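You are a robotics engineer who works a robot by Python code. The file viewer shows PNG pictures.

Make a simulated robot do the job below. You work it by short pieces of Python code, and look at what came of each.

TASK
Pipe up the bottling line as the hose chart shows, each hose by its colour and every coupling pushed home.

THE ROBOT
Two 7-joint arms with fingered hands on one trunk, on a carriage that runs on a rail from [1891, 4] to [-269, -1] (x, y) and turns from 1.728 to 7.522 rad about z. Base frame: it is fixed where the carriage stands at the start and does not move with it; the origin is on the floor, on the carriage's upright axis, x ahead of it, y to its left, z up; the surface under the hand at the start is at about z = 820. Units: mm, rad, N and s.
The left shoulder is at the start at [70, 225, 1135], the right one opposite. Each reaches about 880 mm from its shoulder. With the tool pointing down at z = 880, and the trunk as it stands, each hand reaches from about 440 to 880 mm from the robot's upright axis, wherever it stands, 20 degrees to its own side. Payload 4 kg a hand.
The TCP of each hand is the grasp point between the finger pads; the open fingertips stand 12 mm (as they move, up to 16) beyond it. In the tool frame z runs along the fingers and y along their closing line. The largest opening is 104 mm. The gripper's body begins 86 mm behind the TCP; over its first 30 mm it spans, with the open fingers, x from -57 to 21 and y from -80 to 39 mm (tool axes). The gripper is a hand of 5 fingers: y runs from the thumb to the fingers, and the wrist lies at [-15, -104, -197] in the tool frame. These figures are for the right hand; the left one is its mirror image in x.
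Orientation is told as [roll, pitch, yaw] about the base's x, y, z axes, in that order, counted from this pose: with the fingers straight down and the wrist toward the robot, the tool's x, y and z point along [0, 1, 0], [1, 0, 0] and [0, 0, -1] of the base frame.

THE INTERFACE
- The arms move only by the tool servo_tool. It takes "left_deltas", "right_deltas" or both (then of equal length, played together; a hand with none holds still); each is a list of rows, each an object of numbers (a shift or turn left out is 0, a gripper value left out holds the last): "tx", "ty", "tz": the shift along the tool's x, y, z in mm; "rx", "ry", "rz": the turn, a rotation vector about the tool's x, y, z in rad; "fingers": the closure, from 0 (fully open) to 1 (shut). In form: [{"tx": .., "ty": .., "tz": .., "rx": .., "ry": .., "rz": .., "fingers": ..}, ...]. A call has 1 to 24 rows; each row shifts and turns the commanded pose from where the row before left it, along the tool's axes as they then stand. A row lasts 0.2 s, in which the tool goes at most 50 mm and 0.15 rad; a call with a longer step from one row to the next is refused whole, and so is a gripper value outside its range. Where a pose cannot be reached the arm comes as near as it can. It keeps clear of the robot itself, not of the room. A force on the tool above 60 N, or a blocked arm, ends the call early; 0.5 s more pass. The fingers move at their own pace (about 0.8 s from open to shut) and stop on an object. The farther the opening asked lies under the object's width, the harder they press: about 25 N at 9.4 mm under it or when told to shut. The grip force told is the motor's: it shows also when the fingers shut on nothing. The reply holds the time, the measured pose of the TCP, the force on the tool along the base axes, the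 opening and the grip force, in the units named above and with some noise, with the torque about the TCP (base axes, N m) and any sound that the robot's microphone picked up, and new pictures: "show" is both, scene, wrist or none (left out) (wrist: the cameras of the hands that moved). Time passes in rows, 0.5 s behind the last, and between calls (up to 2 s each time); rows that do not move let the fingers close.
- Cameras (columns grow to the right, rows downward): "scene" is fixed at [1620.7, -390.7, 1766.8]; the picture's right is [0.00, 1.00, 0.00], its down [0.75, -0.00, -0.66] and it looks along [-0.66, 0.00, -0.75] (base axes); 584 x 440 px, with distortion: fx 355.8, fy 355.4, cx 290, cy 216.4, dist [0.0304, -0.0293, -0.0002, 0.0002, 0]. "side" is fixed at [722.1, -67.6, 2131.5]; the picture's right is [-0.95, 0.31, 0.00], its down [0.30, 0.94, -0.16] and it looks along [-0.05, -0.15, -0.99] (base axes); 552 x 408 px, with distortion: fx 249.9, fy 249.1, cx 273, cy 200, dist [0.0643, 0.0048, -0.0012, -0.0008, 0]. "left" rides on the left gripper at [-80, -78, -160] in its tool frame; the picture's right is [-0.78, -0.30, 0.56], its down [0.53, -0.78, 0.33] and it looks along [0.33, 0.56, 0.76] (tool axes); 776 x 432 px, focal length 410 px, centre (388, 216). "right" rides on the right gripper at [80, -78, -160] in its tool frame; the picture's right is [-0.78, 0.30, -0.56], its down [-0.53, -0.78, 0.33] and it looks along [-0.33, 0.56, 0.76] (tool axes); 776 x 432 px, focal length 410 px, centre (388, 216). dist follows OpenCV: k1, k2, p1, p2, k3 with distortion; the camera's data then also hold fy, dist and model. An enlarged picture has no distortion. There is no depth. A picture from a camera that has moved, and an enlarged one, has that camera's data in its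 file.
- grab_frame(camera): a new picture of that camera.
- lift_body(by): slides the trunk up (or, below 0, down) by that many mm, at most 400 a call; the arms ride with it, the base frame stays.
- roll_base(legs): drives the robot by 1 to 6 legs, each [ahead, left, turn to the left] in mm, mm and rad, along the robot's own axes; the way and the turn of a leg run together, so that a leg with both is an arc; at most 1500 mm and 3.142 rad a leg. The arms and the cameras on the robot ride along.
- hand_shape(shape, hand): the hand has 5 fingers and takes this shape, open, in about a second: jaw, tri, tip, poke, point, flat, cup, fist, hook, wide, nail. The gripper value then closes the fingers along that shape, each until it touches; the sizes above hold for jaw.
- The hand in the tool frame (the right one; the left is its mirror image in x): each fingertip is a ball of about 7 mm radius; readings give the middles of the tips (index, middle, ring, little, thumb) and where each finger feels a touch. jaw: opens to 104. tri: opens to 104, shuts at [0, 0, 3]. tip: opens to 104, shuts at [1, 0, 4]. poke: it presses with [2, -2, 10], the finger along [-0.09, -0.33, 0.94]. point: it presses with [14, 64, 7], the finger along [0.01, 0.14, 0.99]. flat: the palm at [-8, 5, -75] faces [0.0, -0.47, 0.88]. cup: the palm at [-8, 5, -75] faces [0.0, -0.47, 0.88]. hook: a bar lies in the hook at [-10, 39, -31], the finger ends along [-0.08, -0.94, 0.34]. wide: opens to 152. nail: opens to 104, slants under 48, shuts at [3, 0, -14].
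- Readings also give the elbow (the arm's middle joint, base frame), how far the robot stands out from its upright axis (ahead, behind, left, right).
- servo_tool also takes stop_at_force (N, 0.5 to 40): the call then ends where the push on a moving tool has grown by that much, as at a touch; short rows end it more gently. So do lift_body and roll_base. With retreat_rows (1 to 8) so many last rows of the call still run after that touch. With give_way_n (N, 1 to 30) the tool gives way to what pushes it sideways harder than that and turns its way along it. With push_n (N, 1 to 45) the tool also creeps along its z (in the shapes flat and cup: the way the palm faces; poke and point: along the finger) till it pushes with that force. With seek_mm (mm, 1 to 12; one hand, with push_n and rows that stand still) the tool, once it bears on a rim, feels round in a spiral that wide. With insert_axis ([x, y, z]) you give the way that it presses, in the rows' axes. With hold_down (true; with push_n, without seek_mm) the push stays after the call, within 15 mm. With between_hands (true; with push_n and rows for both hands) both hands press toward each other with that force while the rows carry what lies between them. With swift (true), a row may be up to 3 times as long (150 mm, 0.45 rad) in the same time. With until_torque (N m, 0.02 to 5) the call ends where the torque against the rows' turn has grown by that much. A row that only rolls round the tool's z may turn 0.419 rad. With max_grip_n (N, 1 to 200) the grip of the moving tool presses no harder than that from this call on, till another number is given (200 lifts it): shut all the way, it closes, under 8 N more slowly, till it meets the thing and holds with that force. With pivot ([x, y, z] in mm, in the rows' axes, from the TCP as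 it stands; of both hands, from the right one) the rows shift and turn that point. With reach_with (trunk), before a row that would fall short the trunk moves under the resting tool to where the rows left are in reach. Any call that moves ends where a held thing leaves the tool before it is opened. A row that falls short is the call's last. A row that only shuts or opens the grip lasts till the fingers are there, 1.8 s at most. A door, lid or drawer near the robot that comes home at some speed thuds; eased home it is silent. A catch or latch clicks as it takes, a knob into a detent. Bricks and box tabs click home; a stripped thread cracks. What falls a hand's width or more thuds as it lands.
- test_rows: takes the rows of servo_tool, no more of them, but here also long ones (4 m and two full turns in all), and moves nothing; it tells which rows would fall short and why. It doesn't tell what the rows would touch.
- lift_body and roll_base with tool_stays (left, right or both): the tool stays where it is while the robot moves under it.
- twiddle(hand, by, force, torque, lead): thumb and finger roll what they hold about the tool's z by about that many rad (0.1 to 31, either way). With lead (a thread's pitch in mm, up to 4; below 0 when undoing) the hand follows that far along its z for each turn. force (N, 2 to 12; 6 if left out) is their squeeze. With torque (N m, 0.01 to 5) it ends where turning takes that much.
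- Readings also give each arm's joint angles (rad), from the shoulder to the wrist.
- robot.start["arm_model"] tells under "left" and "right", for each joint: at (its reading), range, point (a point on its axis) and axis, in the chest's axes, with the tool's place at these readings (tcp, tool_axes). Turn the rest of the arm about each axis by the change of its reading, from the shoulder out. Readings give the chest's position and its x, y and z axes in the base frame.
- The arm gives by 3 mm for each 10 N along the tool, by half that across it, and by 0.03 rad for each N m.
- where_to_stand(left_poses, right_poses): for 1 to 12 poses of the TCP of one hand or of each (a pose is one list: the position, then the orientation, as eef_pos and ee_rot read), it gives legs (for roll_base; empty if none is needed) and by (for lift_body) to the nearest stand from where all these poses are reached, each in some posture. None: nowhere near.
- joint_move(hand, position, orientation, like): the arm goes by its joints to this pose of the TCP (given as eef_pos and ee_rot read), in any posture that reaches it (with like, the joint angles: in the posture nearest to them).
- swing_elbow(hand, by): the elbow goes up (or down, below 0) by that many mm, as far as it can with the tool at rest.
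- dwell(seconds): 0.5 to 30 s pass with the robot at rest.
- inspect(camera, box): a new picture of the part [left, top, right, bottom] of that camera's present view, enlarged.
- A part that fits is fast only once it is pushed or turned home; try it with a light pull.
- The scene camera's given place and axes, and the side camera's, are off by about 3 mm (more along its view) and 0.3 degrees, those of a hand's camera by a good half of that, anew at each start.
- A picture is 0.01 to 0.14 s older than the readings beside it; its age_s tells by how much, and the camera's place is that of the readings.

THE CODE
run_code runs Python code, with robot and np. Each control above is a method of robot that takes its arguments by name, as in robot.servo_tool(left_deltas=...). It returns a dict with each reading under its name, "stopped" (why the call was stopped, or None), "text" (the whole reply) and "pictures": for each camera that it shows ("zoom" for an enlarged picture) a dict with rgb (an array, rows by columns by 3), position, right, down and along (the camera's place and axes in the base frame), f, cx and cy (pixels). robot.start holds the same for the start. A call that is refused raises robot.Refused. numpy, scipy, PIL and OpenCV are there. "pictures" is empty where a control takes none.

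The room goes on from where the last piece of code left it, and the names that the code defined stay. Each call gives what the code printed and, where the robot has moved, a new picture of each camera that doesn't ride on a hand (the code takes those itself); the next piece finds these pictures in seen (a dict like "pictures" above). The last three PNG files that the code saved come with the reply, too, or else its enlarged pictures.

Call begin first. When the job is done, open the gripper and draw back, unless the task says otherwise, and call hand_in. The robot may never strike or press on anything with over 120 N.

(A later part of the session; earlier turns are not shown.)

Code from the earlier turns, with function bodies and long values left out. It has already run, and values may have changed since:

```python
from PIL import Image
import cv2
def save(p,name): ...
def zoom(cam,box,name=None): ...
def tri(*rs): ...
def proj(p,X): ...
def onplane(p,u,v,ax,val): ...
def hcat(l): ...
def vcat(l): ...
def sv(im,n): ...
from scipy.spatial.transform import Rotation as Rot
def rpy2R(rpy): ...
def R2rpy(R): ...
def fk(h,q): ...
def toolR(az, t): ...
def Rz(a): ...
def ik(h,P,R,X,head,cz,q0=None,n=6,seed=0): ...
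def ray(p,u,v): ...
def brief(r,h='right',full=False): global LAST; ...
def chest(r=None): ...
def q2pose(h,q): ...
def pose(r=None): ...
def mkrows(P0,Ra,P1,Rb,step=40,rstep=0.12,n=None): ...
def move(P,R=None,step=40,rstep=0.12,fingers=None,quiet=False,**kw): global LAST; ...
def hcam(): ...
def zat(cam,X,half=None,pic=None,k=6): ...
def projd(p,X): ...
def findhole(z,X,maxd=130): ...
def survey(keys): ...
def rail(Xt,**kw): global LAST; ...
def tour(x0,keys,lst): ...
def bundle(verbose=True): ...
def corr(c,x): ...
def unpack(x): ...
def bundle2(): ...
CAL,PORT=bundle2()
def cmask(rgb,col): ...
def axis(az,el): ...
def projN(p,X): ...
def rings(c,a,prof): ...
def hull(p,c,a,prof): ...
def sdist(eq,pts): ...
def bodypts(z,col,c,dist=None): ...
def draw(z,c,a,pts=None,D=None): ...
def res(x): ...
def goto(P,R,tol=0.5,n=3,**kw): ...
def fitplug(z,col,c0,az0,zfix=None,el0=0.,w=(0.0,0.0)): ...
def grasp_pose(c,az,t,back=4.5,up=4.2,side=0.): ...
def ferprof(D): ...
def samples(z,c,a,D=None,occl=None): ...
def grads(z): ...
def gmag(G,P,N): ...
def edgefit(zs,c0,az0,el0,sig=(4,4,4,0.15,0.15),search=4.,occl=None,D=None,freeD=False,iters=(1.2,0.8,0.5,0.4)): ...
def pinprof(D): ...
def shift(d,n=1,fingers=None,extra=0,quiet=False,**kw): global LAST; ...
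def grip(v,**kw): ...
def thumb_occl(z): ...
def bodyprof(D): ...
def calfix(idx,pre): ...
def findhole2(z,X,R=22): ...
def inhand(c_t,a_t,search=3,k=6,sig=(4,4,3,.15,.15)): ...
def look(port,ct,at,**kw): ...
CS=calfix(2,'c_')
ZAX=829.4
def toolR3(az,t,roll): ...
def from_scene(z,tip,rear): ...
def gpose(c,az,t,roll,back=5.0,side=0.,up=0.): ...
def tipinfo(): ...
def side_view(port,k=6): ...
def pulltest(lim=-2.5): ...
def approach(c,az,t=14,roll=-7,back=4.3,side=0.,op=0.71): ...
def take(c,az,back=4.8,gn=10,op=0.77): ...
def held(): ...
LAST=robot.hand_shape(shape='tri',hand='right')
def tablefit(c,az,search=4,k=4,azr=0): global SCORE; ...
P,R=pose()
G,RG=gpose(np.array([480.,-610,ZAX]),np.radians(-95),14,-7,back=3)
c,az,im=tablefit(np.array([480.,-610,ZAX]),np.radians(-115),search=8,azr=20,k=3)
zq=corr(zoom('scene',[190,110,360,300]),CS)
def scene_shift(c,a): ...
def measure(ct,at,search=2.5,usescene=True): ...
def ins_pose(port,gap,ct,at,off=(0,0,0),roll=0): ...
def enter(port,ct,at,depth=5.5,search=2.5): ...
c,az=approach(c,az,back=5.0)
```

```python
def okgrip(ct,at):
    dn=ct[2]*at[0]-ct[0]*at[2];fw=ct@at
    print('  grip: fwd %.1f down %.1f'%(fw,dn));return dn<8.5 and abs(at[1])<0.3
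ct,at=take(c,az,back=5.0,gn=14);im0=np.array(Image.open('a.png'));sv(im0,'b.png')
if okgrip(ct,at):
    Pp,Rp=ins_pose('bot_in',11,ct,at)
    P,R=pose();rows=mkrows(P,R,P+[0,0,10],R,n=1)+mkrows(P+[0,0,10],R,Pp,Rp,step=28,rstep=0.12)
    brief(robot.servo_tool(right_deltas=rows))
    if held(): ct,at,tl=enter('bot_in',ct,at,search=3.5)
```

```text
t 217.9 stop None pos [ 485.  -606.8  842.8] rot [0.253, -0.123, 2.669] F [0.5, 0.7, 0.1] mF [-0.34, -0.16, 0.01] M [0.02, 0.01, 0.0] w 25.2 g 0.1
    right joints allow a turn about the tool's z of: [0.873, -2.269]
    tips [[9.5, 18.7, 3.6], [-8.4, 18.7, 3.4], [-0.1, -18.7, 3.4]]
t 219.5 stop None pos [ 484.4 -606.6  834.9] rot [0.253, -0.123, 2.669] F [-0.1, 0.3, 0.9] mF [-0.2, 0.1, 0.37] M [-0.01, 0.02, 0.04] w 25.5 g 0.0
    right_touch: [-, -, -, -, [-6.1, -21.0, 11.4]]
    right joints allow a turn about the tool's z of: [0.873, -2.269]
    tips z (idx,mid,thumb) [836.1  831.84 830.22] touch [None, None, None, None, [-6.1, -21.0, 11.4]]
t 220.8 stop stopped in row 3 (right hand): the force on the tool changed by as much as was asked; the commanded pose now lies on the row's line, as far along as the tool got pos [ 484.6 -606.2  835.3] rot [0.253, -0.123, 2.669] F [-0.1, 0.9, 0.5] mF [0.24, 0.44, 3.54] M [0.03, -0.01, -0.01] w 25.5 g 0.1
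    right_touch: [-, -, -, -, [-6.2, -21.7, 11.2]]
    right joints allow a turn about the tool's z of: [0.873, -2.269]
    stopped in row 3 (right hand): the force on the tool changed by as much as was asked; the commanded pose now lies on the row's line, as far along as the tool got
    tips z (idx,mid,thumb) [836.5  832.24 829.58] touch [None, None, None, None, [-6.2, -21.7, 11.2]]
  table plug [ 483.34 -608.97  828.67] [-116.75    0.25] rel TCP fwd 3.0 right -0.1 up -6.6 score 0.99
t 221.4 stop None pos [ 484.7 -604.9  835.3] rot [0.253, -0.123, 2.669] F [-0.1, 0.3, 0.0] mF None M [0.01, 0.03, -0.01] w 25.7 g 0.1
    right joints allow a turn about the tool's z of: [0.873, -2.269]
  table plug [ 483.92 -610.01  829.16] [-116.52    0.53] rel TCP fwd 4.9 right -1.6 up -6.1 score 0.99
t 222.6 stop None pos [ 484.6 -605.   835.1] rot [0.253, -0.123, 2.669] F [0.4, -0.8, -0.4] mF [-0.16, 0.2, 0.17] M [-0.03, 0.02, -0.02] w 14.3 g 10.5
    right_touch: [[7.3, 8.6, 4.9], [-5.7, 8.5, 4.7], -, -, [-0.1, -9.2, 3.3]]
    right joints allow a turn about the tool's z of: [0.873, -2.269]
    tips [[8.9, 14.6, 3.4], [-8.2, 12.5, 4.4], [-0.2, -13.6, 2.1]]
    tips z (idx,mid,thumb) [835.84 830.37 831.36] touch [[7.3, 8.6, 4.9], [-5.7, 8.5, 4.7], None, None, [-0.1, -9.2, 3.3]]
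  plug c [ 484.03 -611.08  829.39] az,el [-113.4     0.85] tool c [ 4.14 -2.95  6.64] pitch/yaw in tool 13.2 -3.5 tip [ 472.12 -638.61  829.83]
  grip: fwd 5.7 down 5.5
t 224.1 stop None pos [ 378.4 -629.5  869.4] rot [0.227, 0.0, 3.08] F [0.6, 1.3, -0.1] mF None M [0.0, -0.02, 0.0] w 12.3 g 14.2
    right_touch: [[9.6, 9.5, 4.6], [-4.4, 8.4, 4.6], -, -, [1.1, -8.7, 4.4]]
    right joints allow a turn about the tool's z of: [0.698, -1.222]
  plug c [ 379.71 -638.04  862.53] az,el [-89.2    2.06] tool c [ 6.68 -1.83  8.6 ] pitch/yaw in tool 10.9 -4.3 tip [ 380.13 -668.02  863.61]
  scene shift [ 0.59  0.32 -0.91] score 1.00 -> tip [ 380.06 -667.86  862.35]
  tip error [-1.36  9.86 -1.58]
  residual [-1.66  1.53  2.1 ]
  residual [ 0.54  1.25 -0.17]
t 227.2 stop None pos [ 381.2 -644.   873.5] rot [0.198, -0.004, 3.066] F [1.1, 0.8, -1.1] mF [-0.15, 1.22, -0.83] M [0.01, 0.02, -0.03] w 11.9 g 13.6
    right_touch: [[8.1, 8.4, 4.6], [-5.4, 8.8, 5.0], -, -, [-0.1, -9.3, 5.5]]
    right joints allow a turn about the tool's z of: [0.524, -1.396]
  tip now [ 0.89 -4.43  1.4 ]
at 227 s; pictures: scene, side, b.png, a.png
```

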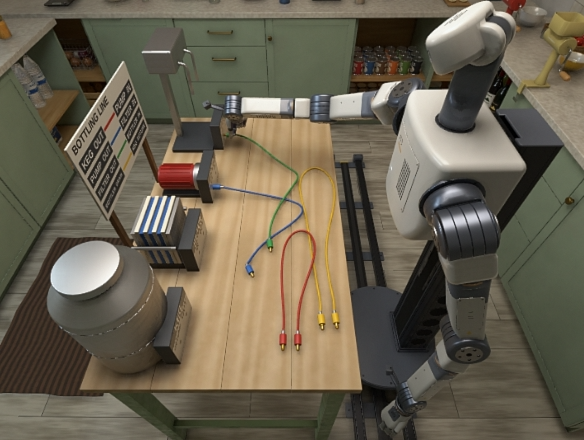

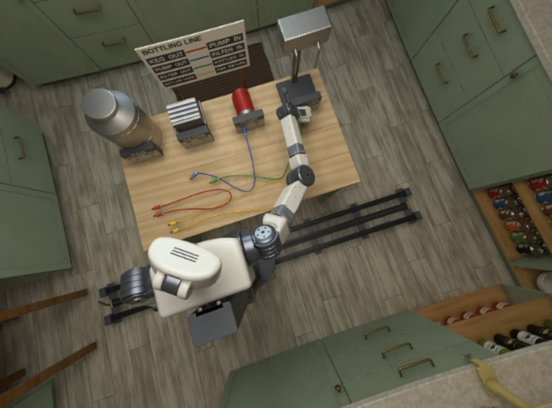

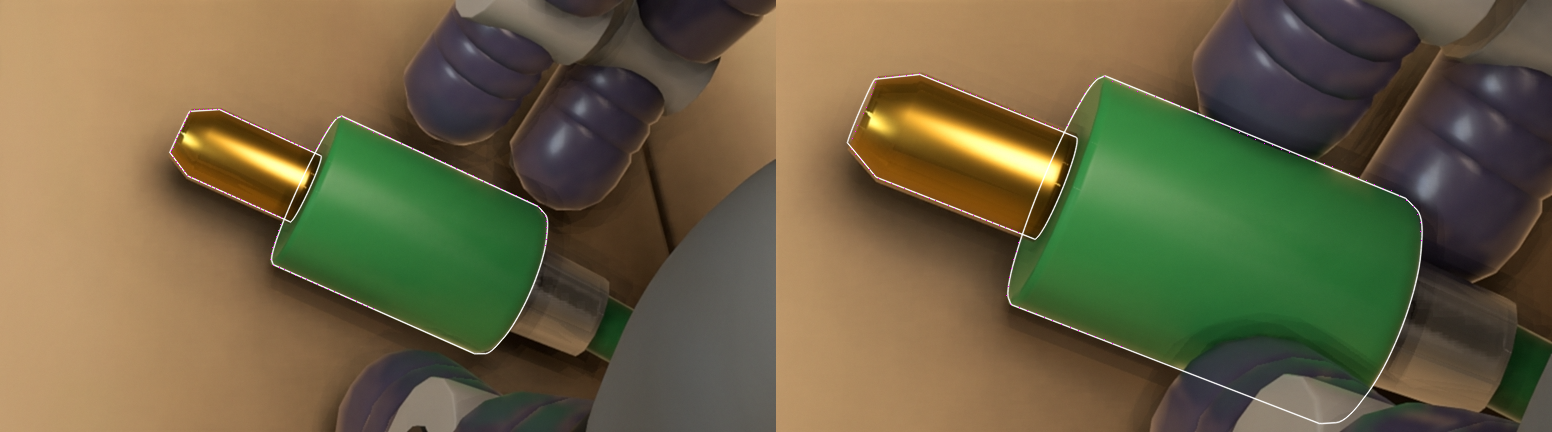

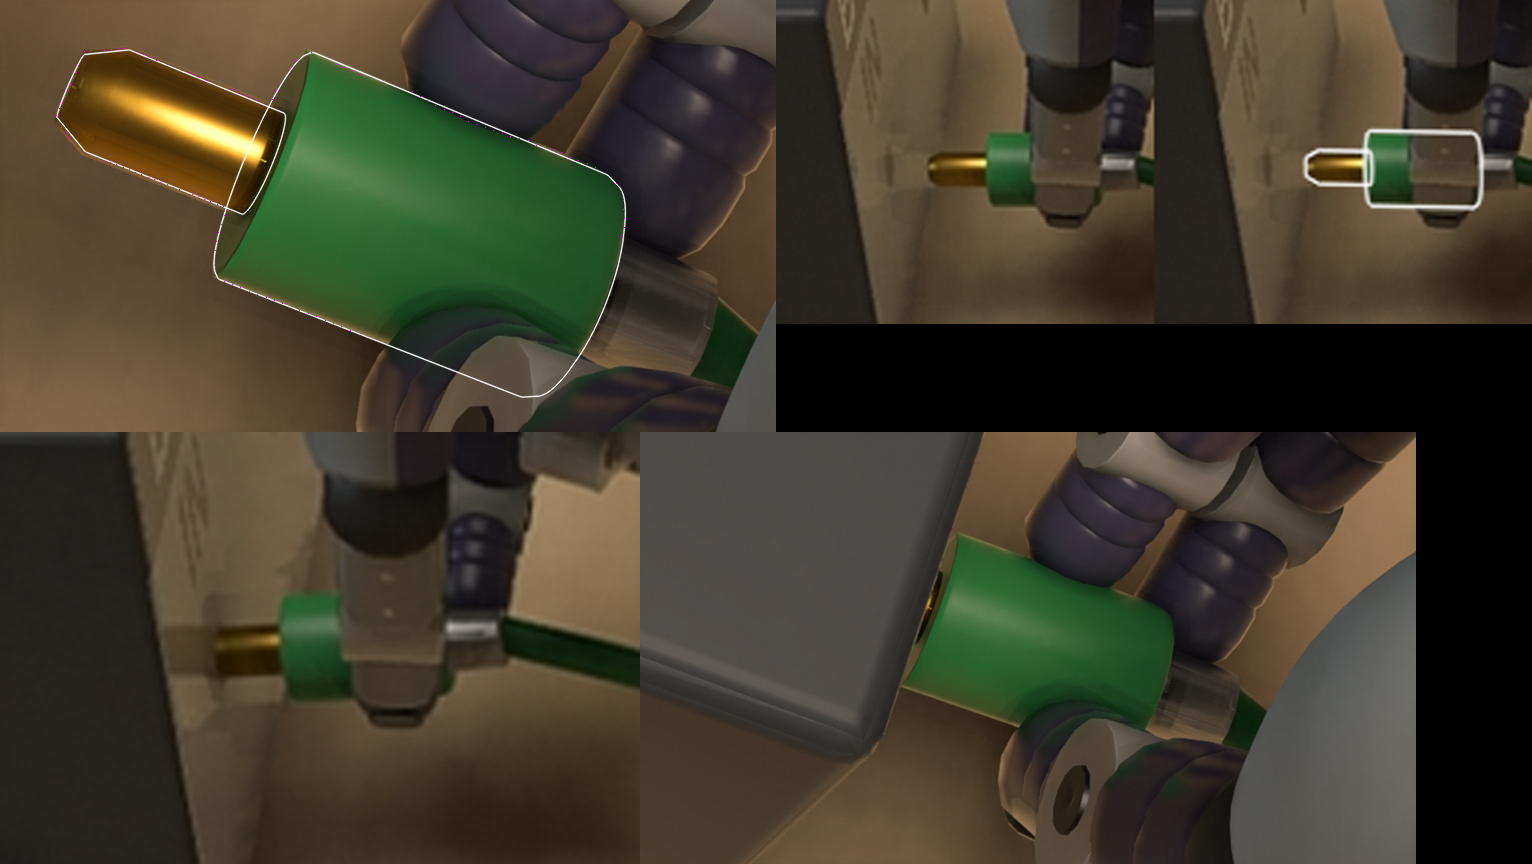

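```python
def heard(): return [l for l in LAST['text'].split('\n') if 'heard' in l]
def push_home(port,first=(0,0),gn=18,nmax=7,fmax=25):
    lat=np.array(first,float);ims=[]
    for i in range(nmax):
        shift([lat[0],-4,lat[1]],n=2,extra=2,stop_at_force=14,max_grip_n=gn,quiet=True)
        F=np.array(LAST.get('right_mean force') or LAST['right_contact_force'])
        print('  push',LAST['right_eef_pos'],F,'w',LAST['right_gripper_width'],'g',LAST['right_gripper_force'],heard())
        ims.append(side_view(port))
        if heard() or F[1]>fmax or LAST['right_gripper_width']<7 or (LAST['stopped'] and 'left the tool' in LAST['stopped']): break
        lat=np.clip(F[[0,2]]*0.45,-1.5,1.5)
    ims=[cv2.resize(i,None,fx=.75,fy=.75) for i in ims]
    sv(vcat([hcat(ims[i:i+3]) for i in range(0,len(ims),3)]),'a.png');return bool(heard())
push_home('bot_in',first=(-0.3,-2.0))
```

```text
push [379.1, -647.3, 873.3] [0.57 4.85 0.64] w 10.3 g 18.2 []
  push [378.9, -650.7, 871.8] [0.57 4.83 0.07] w 10.1 g 18.3 []
  push [379.1, -651.4, 872.4] [ 1.14 10.49  0.38] w 10.1 g 18.2 []
  push [379.3, -652.7, 874.4] [ 1.17 16.31  0.83] w 10.1 g 17.7 []
  push [378.3, -653.4, 874.1] [ 0.91 21.14  0.53] w 10.0 g 18.2 []
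  push [377.4, -655.9, 873.1] [ 1.65 27.37  1.23] w 10.0 g 18.0 []
at 233 s; pictures: scene, side, a.png
```

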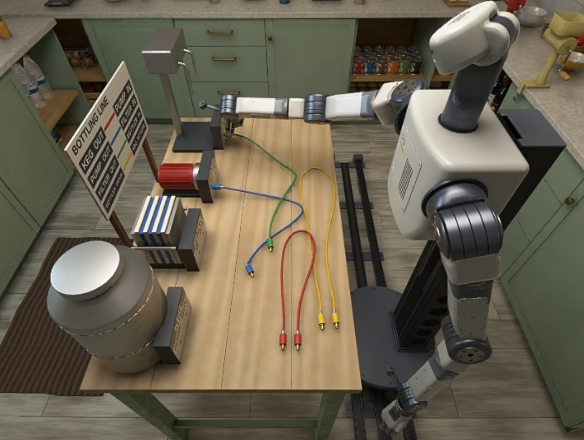

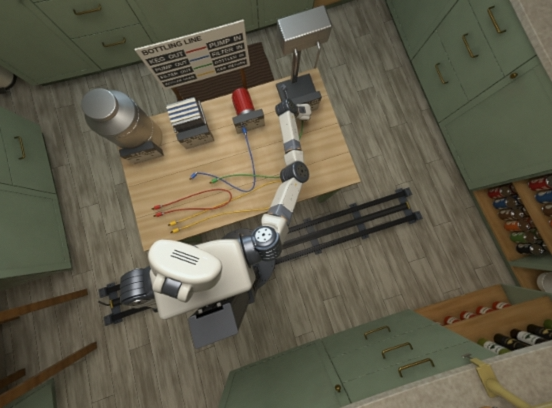

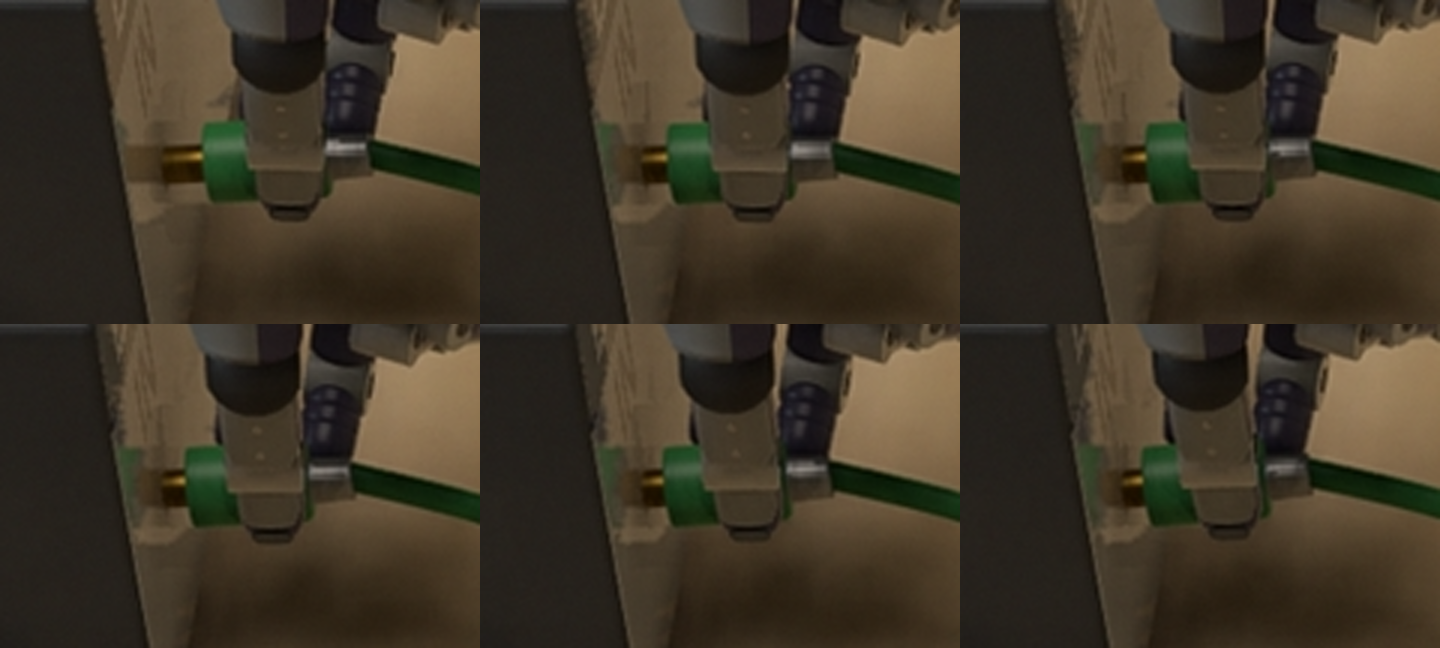

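```python
def stat(port):
    print('  ',LAST['right_eef_pos'],LAST.get('right_mean force'),LAST['right_moment'],'w',LAST['right_gripper_width'],heard(),LAST.get('right_touch'))
    return hcat([side_view(port),cv2.resize(zat('right',PORT[port]+[0,25,0],k=4)['rgb'],None,fx=1,fy=1)])
ims=[stat('bot_in')]
shift([3.0,4,0],n=2,extra=2,quiet=True);ims.append(stat('bot_in'))
sv(vcat(ims),'a.png')
```

```text
[377.4, -655.9, 873.1] [1.65, 27.37, 1.23] [0.12, 0.03, -0.2] w 10.0 [] [[8.0, 6.9, 6.1], [-7.7, 9.9, 4.6], None, None, [-4.1, -8.5, 3.7]]
   [381.6, -659.7, 872.8] [-2.37, 15.09, 0.52] [0.05, 0.07, -0.12] w 10.3 ['heard: snap'] [[8.4, 7.7, 5.6], [-8.8, 9.8, 5.5], None, None, [-1.5, -7.7, 4.4]]
at 234 s; pictures: scene, side, a.png
```

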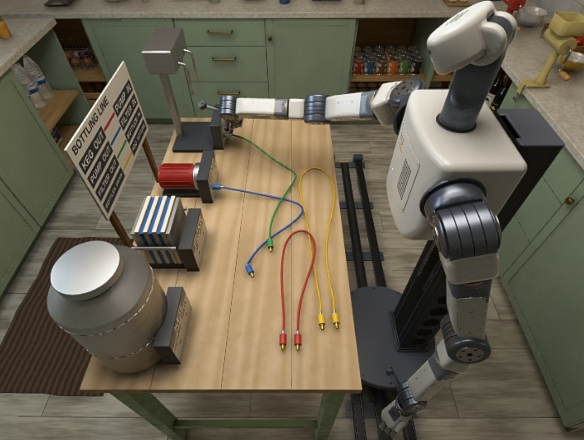

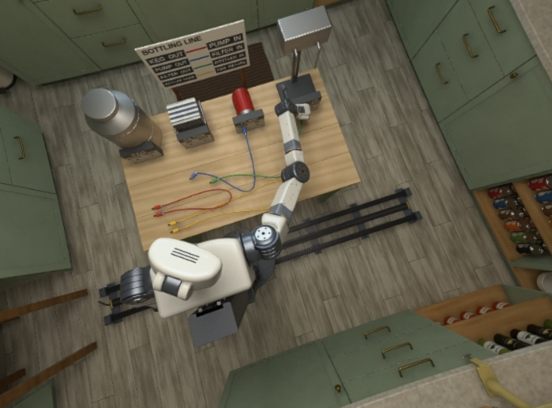

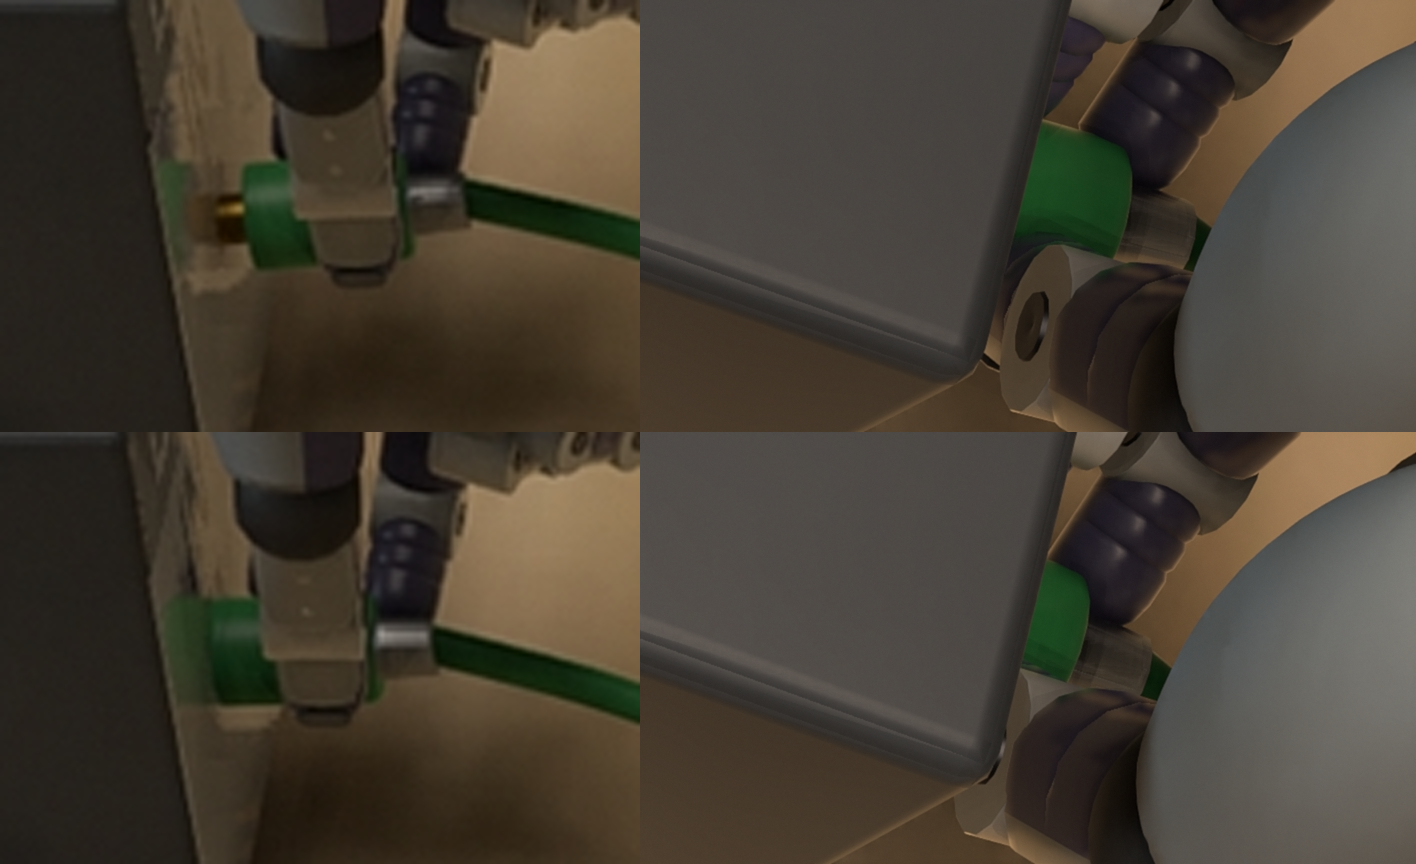

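```python
def pulltest(lim=-2.5):
    for i in range(8):
        F=np.array(LAST.get('right_mean force') or LAST['right_contact_force'])
        if F[1]<lim: break
        shift([float(np.clip(F[0]*.4,-1.2,1.2)),float(np.clip((F[1]+3.5)*0.35,1.0,5)),0],extra=2,quiet=True);print('    pull',LAST['right_eef_pos'],LAST.get('right_mean force'),heard())
def release(port):
    pulltest()
    grip(0.66)
    shift([0,12,45],n=4,stop_at_force=6)
    shift([0,35,30],n=2)
    return hcat([side_view(port),zat('right',PORT[port]+[0,20,0],k=4)['rgb']])
im=release('bot_in')
zq=corr(zoom('scene',[200,150,330,300]),CS)
sv(vcat([im,cv2.resize(zq['rgb'],None,fx=2,fy=2,interpolation=cv2.INTER_CUBIC)]),'a.png')
```

```text
pull [381.3, -658.4, 873.2] [-2.95, 4.61, 0.02] []
    pull [382.8, -656.4, 874.7] [-2.12, -0.13, 0.53] []
    pull [383.0, -655.9, 874.5] [-1.73, 0.26, 1.71] []
    pull [381.8, -656.3, 874.2] [-0.52, -1.74, 1.84] []
    pull [381.4, -654.3, 872.9] [0.61, -2.88, 1.83] []
t 240.8 stop None pos [ 381.3 -654.2  873. ] rot [0.199, -0.004, 3.066] F [-0.3, 0.0, 0.7] mF [0.06, -0.24, 0.47] M [-0.01, 0.01, -0.03] w 36.1 g 0.0
    right joints allow a turn about the tool's z of: [0.349, -1.396]
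    tips [[8.5, 23.3, 4.0], [-8.5, 24.3, 3.6], [-0.5, -26.0, 2.4]]
t 243.0 stop None pos [ 380.5 -641.3  918. ] rot [0.199, -0.004, 3.066] F [0.3, 0.5, -1.2] mF None M [0.02, 0.01, 0.0] w 36.1 g 0.0
    right joints allow a turn about the tool's z of: [0.524, -2.269]
t 243.8 stop None pos [ 380.2 -607.2  948. ] rot [0.202, -0.006, 3.066] F [0.5, 0.0, -0.6] mF None M [0.0, 0.01, -0.02] w 36.0 g 0.2
    right joints allow a turn about the tool's z of: [0.873, -2.618]
at 244 s; pictures: scene, side, a.png
```

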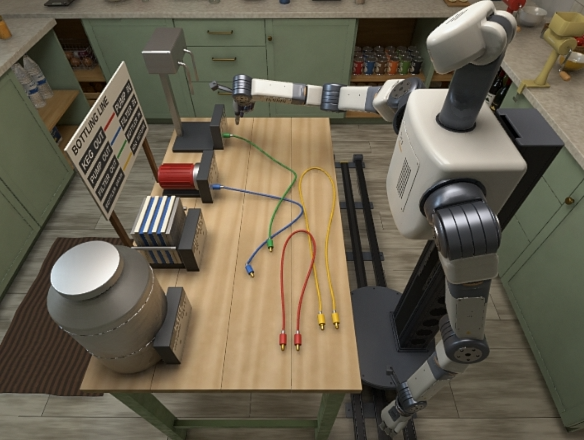

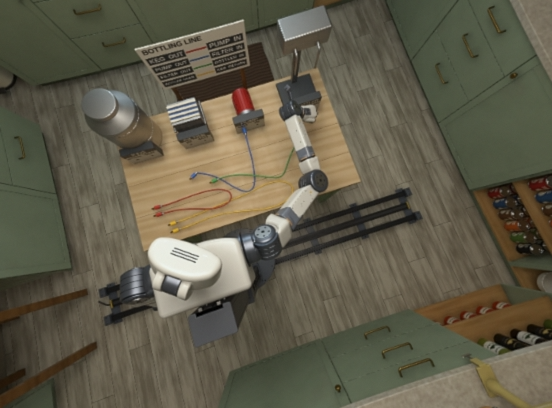

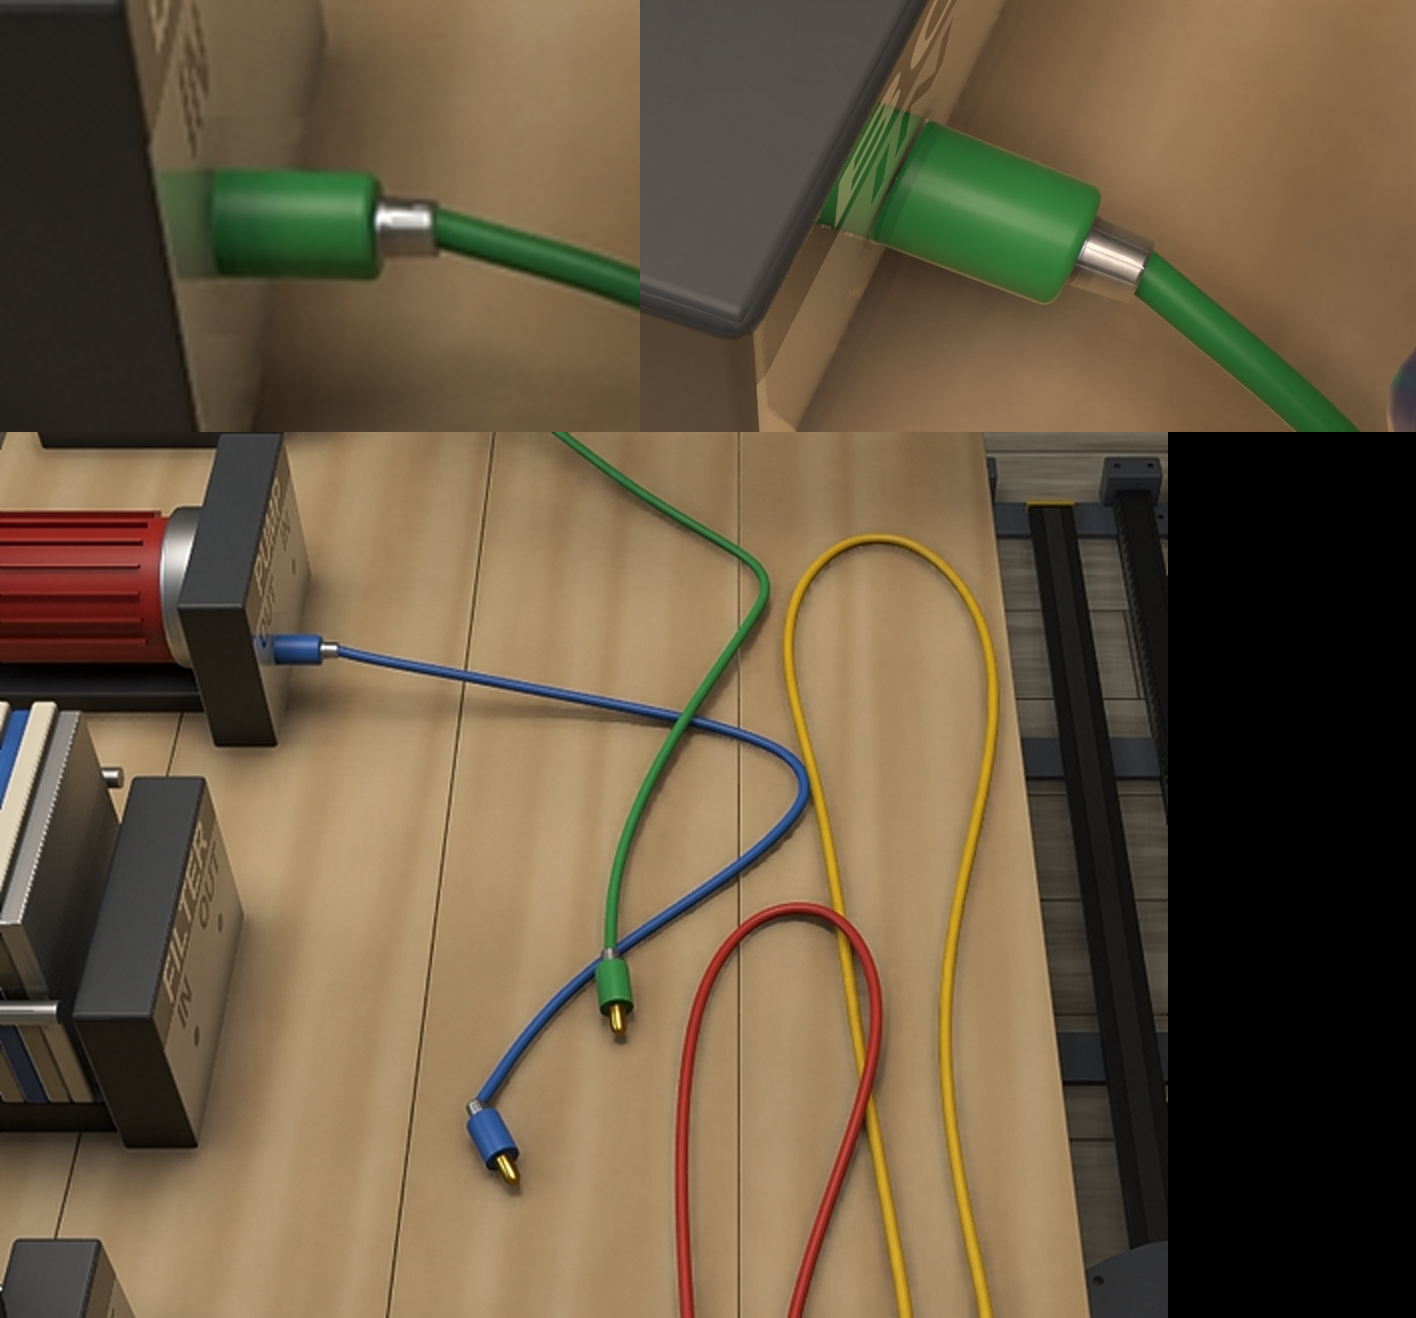

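```python
c,az=from_scene(zq,(515/2,(1185-432)/2),(474/2,(1101-432)/2));print(c,np.degrees(az))
move([470,-520,950],toolR3(np.radians(-30),14,-7),quiet=True)
rail(1470)
move([1030,-510,900],toolR3(az,14,-7))
c,az,im=tablefit(c,az,search=5,azr=10)
if SCORE>0.8: c,az=approach(c,az,back=5.0)
else: sv(im,'a.png')
```

```text
len 57.32979007324027
[1022.15 -522.62  829.4 ] 26.234393899766857
t 249.2 stop None pos [ 976.3 -519.1  951.7] rot [0.24, -0.118, -2.095] F [0.6, -0.4, -0.1] mF None M [-0.03, 0.05, 0.0] w 36.0 g 0.0
    base [1472.6, 4.4, -1.566] [1477.3, 1.6, 1241.4]
t 251.4 stop None pos [1029.1 -510.7  899.4] rot [0.243, -0.125, -1.114] F [0.1, 0.2, 0.2] mF None M [-0.02, 0.01, 0.02] w 36.0 g 0.0
    right joints allow a turn about the tool's z of: [3.491, -2.269]
    q [0.225, 1.295, -0.436, 1.478, 2.007, -0.808, -0.705] elbow [927.3, -109.4, 1148.0] err [0.9 0.7 0.6]
  table plug [1021.21 -522.41  829.  ] [27.75  0.48] rel TCP fwd -12.4 right 6.7 up -70.4 score 1.00
t 252.5 stop None pos [1016.7 -523.   862.9] rot [0.248, -0.121, -1.088] F [-0.2, 0.4, 0.2] mF None M [0.0, 0.0, 0.02] w 28.3 g 0.0
    right joints allow a turn about the tool's z of: [3.84, -1.222]
    q [0.309, 1.164, -0.459, 1.304, 1.962, -0.901, -0.819] elbow [941.5, -130.0, 1110.6] err [ 0.18 -1.92  0.17]
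  table plug [1022.44 -521.84  828.93] [27.69  0.29] rel TCP fwd 5.6 right 1.6 up -34.0 score 0.99
t 253.7 stop None pos [1018.3 -526.3  842.9] rot [0.247, -0.119, -1.086] F [-0.2, -0.2, -0.1] mF None M [-0.01, 0.02, -0.01] w 28.9 g 0.0
    right joints allow a turn about the tool's z of: [3.665, -1.047]
    q [0.309, 1.124, -0.464, 1.26, 1.951, -0.895, -0.853] elbow [950.7, -137.0, 1100.2] err [-0.19  1.96  0.17]
  table plug [1020.44 -521.54  829.22] [27.91  0.45] rel TCP fwd 4.1 right -3.2 up -13.7 score 0.99
at 254 s; pictures: scene, side, a.png
```

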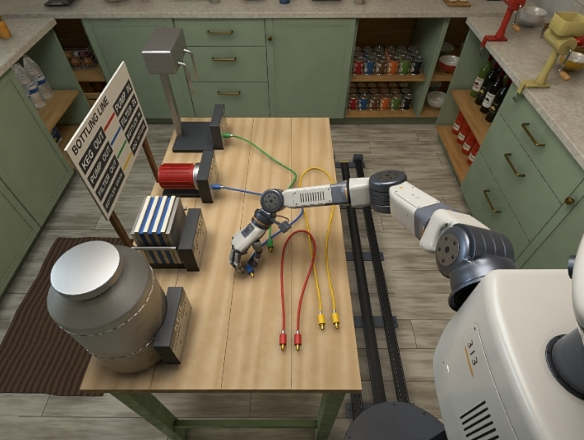

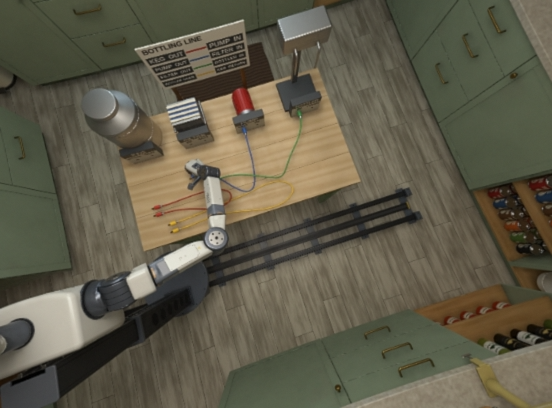

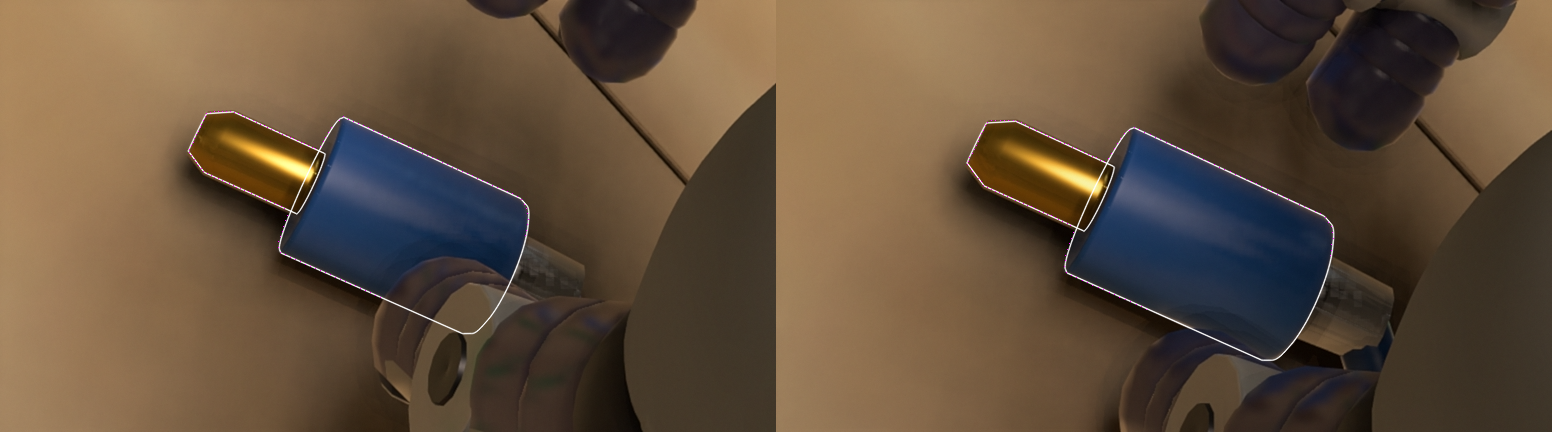

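```python
def take(c,az,back=5.0,gn=14,op=0.77):
    for i in range(2):
        P,R=pose();f=axis(az,0);s=np.cross(f,[0,0,1.]);e=(c-P)@f-back;l=(c-P)@s+0.6
        if abs(l)<1.3: break
        shift(f*e*0.7+s*l,quiet=True);c,az,im=tablefit(c,az,search=1.5)
    grip(op)
    for i in range(3):
        P,R=pose();T=np.array(LAST['right_fingertips'])[[1,4]];low=(P+T@R.T)[:,2].min()
        F=LAST.get('right_mean force') or LAST['right_contact_force']
        if low<829.3 or (i>0 and LAST.get('right_touch') and F[2]>1.5): break
        d=low-828.3;shift([0,0,-d],n=int(np.ceil(d/2)),extra=2,stop_at_force=4.5,quiet=True);tipinfo()
    for i in range(4):
        c,az,im=tablefit(c,az,search=1.5)
        P,R=pose();f=axis(az,0);e=(c-P)@f-back
        if abs(e)<0.7 or i==3: break
        shift(f*e*1.1,quiet=True)
    grip(1.0,max_grip_n=gn);tipinfo()
    P,R=pose();ct=R.T@(np.r_[c[:2],ZAX]-P);at=R.T@axis(az,0)
    ct,at,im1,_=inhand(ct,at,search=2.5)
    sv(hcat([im,im1]),'b.png');return ct,at
def hop(ct,wps,step=30,rstep=0.13,t=14,roll=-7):
    # wps: (x,y,height above grasp height,az deg)
    P,R=pose();z0=P[2];rows=[]
    for x,y,h,a in wps:
        Rn=toolR3(np.radians(a),t,roll);Pn=np.array([x,y,0])-Rn@ct;Pn[2]=z0+h
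        rows+=mkrows(P,R,Pn,Rn,step,rstep);P,R=Pn,Rn
    for i in range(0,len(rows),24):
        r=brief(robot.servo_tool(right_deltas=rows[i:i+24]))
        if r['stopped']: break
    return r
def putdown(c,az,azr=20):
    P,R=pose()
    if P[2]>836.5: shift([0,0,835.5-P[2]],n=int(np.ceil((P[2]-835.5)/4)),stop_at_force=4,quiet=True)
    grip(0.62);shift([0,0,32],n=2,quiet=True)
    return tablefit(np.r_[c[:2],ZAX],np.radians(az),search=8,azr=azr,k=3)
ct,at=take(c,az,back=4.5,gn=12)
if okgrip(ct,at):
    hop(ct,[(1018,-530,5,15),(1000,-575,6,-40),(975,-608,4,-85)])
    c,az,im=putdown([975,-608],-70,azr=30)
    sv(hcat([im,zoom('scene',[190,150,340,310])['rgb']]),'a.png')
```

```text
table plug [1021.25 -522.22  829.38] [27.71  0.32] rel TCP fwd 4.7 right 2.2 up -14.5 score 0.99
  table plug [1022.13 -522.19  829.95] [27.94  0.64] rel TCP fwd 5.7 right 0.1 up -12.1 score 0.98
t 256.0 stop None pos [1017.  -524.6  842.1] rot [0.247, -0.119, -1.088] F [0.3, 0.7, 0.4] mF [-0.08, 0.0, -0.08] M [0.01, -0.01, 0.03] w 22.3 g 0.0
    right joints allow a turn about the tool's z of: [3.665, -1.047]
    tips [[8.1, 19.2, 3.7], [-9.1, 18.9, 4.5], [0.0, -20.1, 3.6]]
    tips z (idx,mid,thumb) [836.18 831.2  829.65] touch None
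    tips z (idx,mid,thumb) [835.77 830.81 829.25] touch [None, None, None, None, [-5.7, -20.7, 12.4]]
  table plug [1021.53 -521.5   829.24] [27.91  0.34] rel TCP fwd 4.4 right -1.4 up -5.9 score 0.98
t 259.1 stop None pos [1016.8 -525.1  833.7] rot [0.246, -0.119, -1.088] F [-0.8, 0.3, -0.3] mF [-0.13, -0.07, 1.56] M [-0.01, -0.03, -0.02] w 12.2 g 12.1
    right_touch: [[9.2, 8.1, 5.7], [-8.5, 7.8, 3.0], -, -, [0.3, -10.9, 4.0]]
    right joints allow a turn about the tool's z of: [0.524, -1.047]
    tips [[9.8, 11.7, 4.1], [-8.8, 12.7, 4.0], [-0.1, -15.9, 2.8]]
    tips z (idx,mid,thumb) [833.51 829.23 829.09] touch [[9.2, 8.1, 5.7], [-8.5, 7.8, 3.0], None, None, [0.3, -10.9, 4.0]]
  plug c [1021.24 -521.88  829.94] az,el [28.85 -0.15] tool c [ 4.38 -1.23  4.85] pitch/yaw in tool 14.1 -1.2 tip [1047.51 -507.41  829.87]
  grip: fwd 5.5 down 3.6
t 263.2 stop None pos [ 974.9 -603.8  838.3] rot [0.247, -0.121, -3.05] F [-0.7, -0.3, -0.4] mF None M [0.0, 0.03, 0.01] w 12.0 g 11.9
    right_touch: [[9.4, 8.7, 4.7], [-9.6, 8.6, 2.8], -, -, [0.5, -10.6, 3.6]]
    right joints allow a turn about the tool's z of: [1.571, -1.571]
t 265.9 stop None pos [ 975.  -603.2  836.6] rot [0.244, -0.121, -3.049] F [-0.5, 0.6, 1.1] mF [-0.08, -0.02, 0.23] M [0.01, -0.01, 0.0] w 39.1 g 0.1
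    right_touch: [-, -, -, -, [-5.1, -30.0, 12.6]]
    right joints allow a turn about the tool's z of: [1.571, -1.571]
    tips [[7.8, 26.5, 4.4], [-8.7, 26.6, 4.3], [0.2, -28.1, 2.9]]
  table plug [ 976.57 -605.05  828.77] [-83.72   0.49] rel TCP fwd 2.5 right -1.0 up -39.1 score 1.00
at 267 s; pictures: scene, side, b.png, a.png
```

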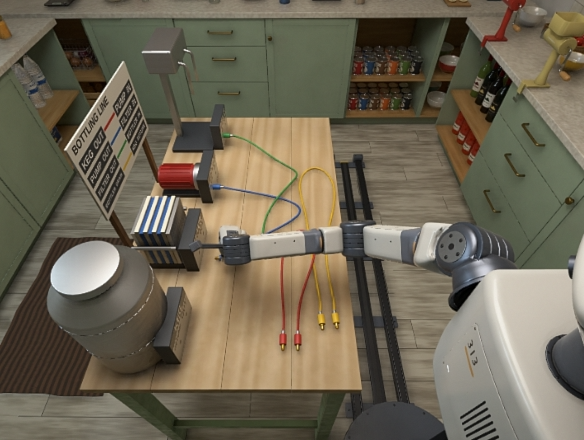

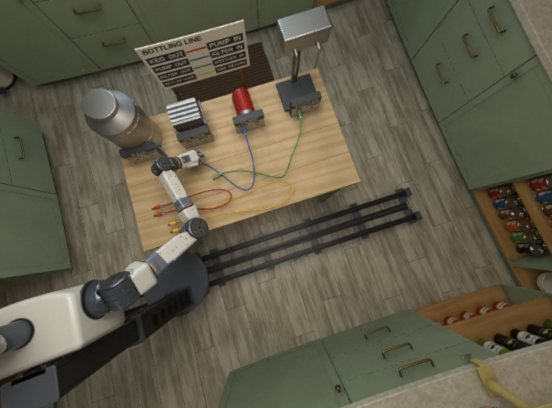

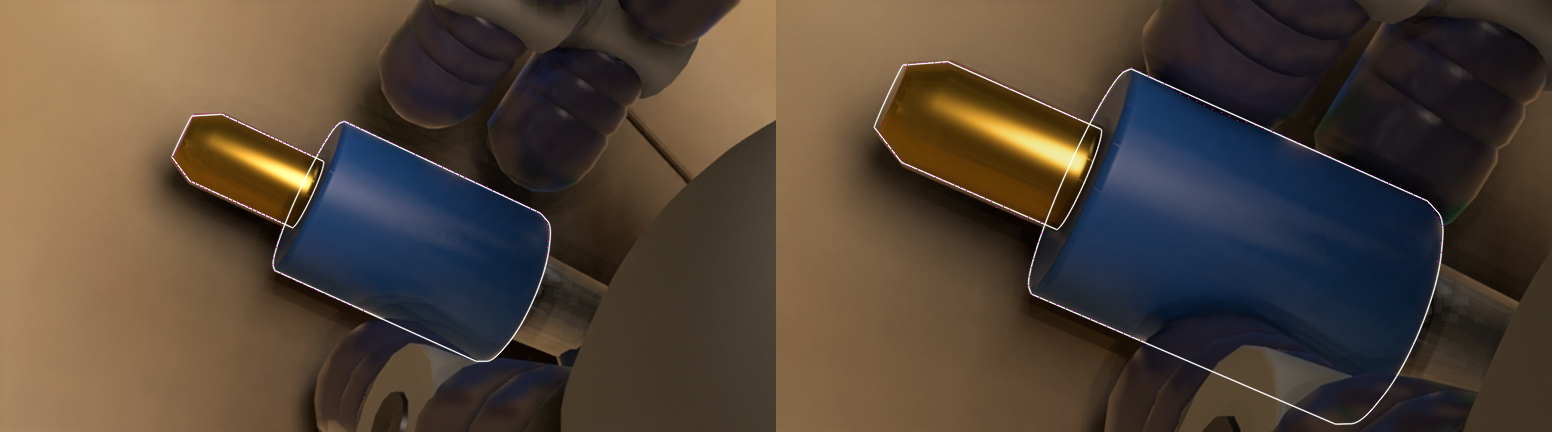

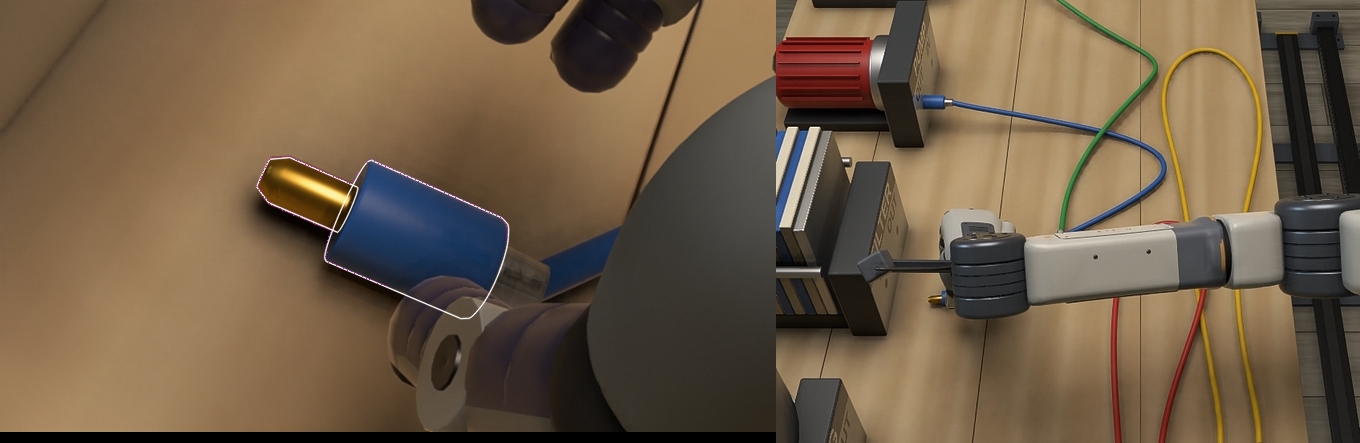

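```python
def to_port(port,ct,at,roll=0,gap=11):
    Pp,Rp=ins_pose(port,gap,ct,at,roll=roll)
    P,R=pose();rows=mkrows(P,R,P+[0,0,10],R,n=1)+mkrows(P+[0,0,10],R,Pp,Rp,step=28,rstep=0.12)
    return brief(robot.servo_tool(right_deltas=rows))
rail(1530)
c,az=approach(c,az,back=4.8)
ct,at=take(c,az,back=4.8,gn=14)
if okgrip(ct,at):
    to_port('fil_in',ct,at,roll=10)
    if held(): ct,at,tl=enter('fil_in',ct,at,search=3.5)
```

```text
t 268.1 stop None pos [1032.  -600.6  869.9] rot [0.246, -0.125, -3.049] F [0.1, 0.0, 0.4] mF None M [-0.01, 0.0, -0.01] w 38.6 g 0.0
    base [1527.6, 1.3, -1.568] [1532.9, 3.1, 1241.1]
t 269.0 stop None pos [ 974.6 -603.   861.9] rot [0.244, -0.121, -3.028] F [0.1, -0.6, 0.7] mF None M [-0.02, -0.01, -0.05] w 30.7 g 0.1
    right joints allow a turn about the tool's z of: [1.396, -1.396]
    q [0.489, 0.75, -0.351, 1.326, 0.049, -1.408, 1.649] elbow [1083.5, -206.4, 1026.3] err [1.25 2.7  1.17]
  table plug [ 975.39 -605.97  829.54] [-83.53   0.64] rel TCP fwd 3.0 right -0.5 up -32.4 score 0.99
t 270.2 stop None pos [ 975.3 -599.7  841.8] rot [0.244, -0.123, -3.028] F [-0.5, -0.7, 0.6] mF None M [0.0, 0.01, 0.0] w 30.3 g 0.1
    right joints allow a turn about the tool's z of: [1.396, -1.396]
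    q [0.471, 0.733, -0.356, 1.293, 0.028, -1.37, 1.67] elbow [1085.5, -205.4, 1018.8] err [-0.65 -1.53  1.27]
  table plug [ 977.41 -605.24  829.49] [-83.69   0.46] rel TCP fwd 5.7 right -1.5 up -12.3 score 0.99
t 271.2 stop None pos [ 975.4 -599.6  841.8] rot [0.244, -0.123, -3.028] F [1.2, 0.7, -0.5] mF [0.03, -0.11, -0.08] M [0.0, 0.02, -0.02] w 24.9 g 0.3
    right joints allow a turn about the tool's z of: [1.396, -1.396]
    tips [[7.8, 18.0, 3.1], [-9.0, 19.0, 3.5], [0.4, -17.3, 1.5]]
t 273.8 stop stopped in row 8 (right hand): the force on the tool changed by as much as was asked; the commanded pose now lies on the row's line, as far along as the tool got pos [ 974.8 -600.8  835.9] rot [0.244, -0.123, -3.03] F [-0.2, 0.1, 0.7] mF [0.19, 0.01, 3.81] M [-0.02, 0.0, 0.0] w 23.0 g 0.0
    right_touch: [-, -, -, -, [-5.8, -22.0, 12.0]]
    right joints allow a turn about the tool's z of: [1.222, -1.396]
    stopped in row 8 (right hand): the force on the tool changed by as much as was asked; the commanded pose now lies on the row's line, as far along as the tool got
    tips z (idx,mid,thumb) [836.75 832.27 830.51] touch [None, None, None, None, [-5.8, -22.0, 12.0]]
  table plug [ 976.39 -607.09  829.63] [-83.53   0.48] rel TCP fwd 6.4 right -0.9 up -6.3 score 0.99
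  table plug [ 977.11 -605.54  829.23] [-83.51   0.5 ] rel TCP fwd 4.3 right -1.4 up -6.2 score 0.99
t 275.3 stop None pos [ 975.8 -601.8  834.2] rot [0.244, -0.123, -3.028] F [0.1, 0.5, 1.0] mF [-0.11, 0.28, 1.33] M [0.01, -0.03, 0.01] w 14.9 g 14.1
    right_touch: [[8.1, 8.1, 5.2], [-9.5, 8.8, 3.4], -, -, [0.9, -10.4, 3.5]]
    right joints allow a turn about the tool's z of: [1.222, -1.396]
    tips [[8.7, 12.2, 4.4], [-8.6, 13.8, 4.6], [0.6, -14.7, 2.5]]
    tips z (idx,mid,thumb) [833.55 829.4  830.13] touch [[8.1, 8.1, 5.2], [-9.5, 8.8, 3.4], None, None, [0.9, -10.4, 3.5]]
  plug c [ 979.95 -604.55  831.5 ] az,el [-78.3    5.01] tool c [ 2.57 -4.11  2.92] pitch/yaw in tool 8.4 -4.5 tip [ 986.01 -633.81  834.12]
  grip: fwd 3.3 down 2.5
t 276.9 stop None pos [ 978.2 -633.7  865.5] rot [0.137, 0.179, 3.064] F [0.1, 0.2, -0.3] mF None M [0.03, -0.01, -0.01] w 13.4 g 14.0
    right_touch: [[7.9, 8.0, 4.9], [-8.3, 9.4, 2.7], -, -, [0.3, -9.3, 2.4]]
    right joints allow a turn about the tool's z of: [0.349, -2.094]
  plug c [ 980.02 -634.84  860.25] az,el [-89.62   3.65] tool c [ 0.23 -0.94  5.58] pitch/yaw in tool 5.1 -5.4 tip [ 980.21 -664.77  862.17]
  scene shift [ 1.37 -1.9  -0.41] score 0.78 -> tip [ 981.48 -666.32  862.04]
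  tip error [-0.07 11.41 -1.89]
  residual [ 1.38  1.51 -1.2 ]
  residual [-0.31  1.41 -0.19]
t 280.2 stop stopped in row 6 (right hand): the force on the tool changed by as much as was asked; the commanded pose now lies on the row's line, as far along as the tool got pos [ 978.  -645.1  868.5] rot [0.068, 0.172, 3.042] F [0.4, 3.1, 0.2] mF None M [0.04, -0.02, 0.01] w 12.8 g 13.7
    right_touch: [[7.7, 8.1, 5.1], [-8.5, 9.4, 2.4], -, -, [-0.3, -10.4, 3.2]]
    right joints allow a turn about the tool's z of: [0.175, -2.094]
    stopped in row 6 (right hand): the force on the tool changed by as much as was asked; the commanded pose now lies on the row's line, as far along as the tool got
  tip now [-0.59  0.29 -1.11]
at 280 s; pictures: scene, side, b.png, a.png
```

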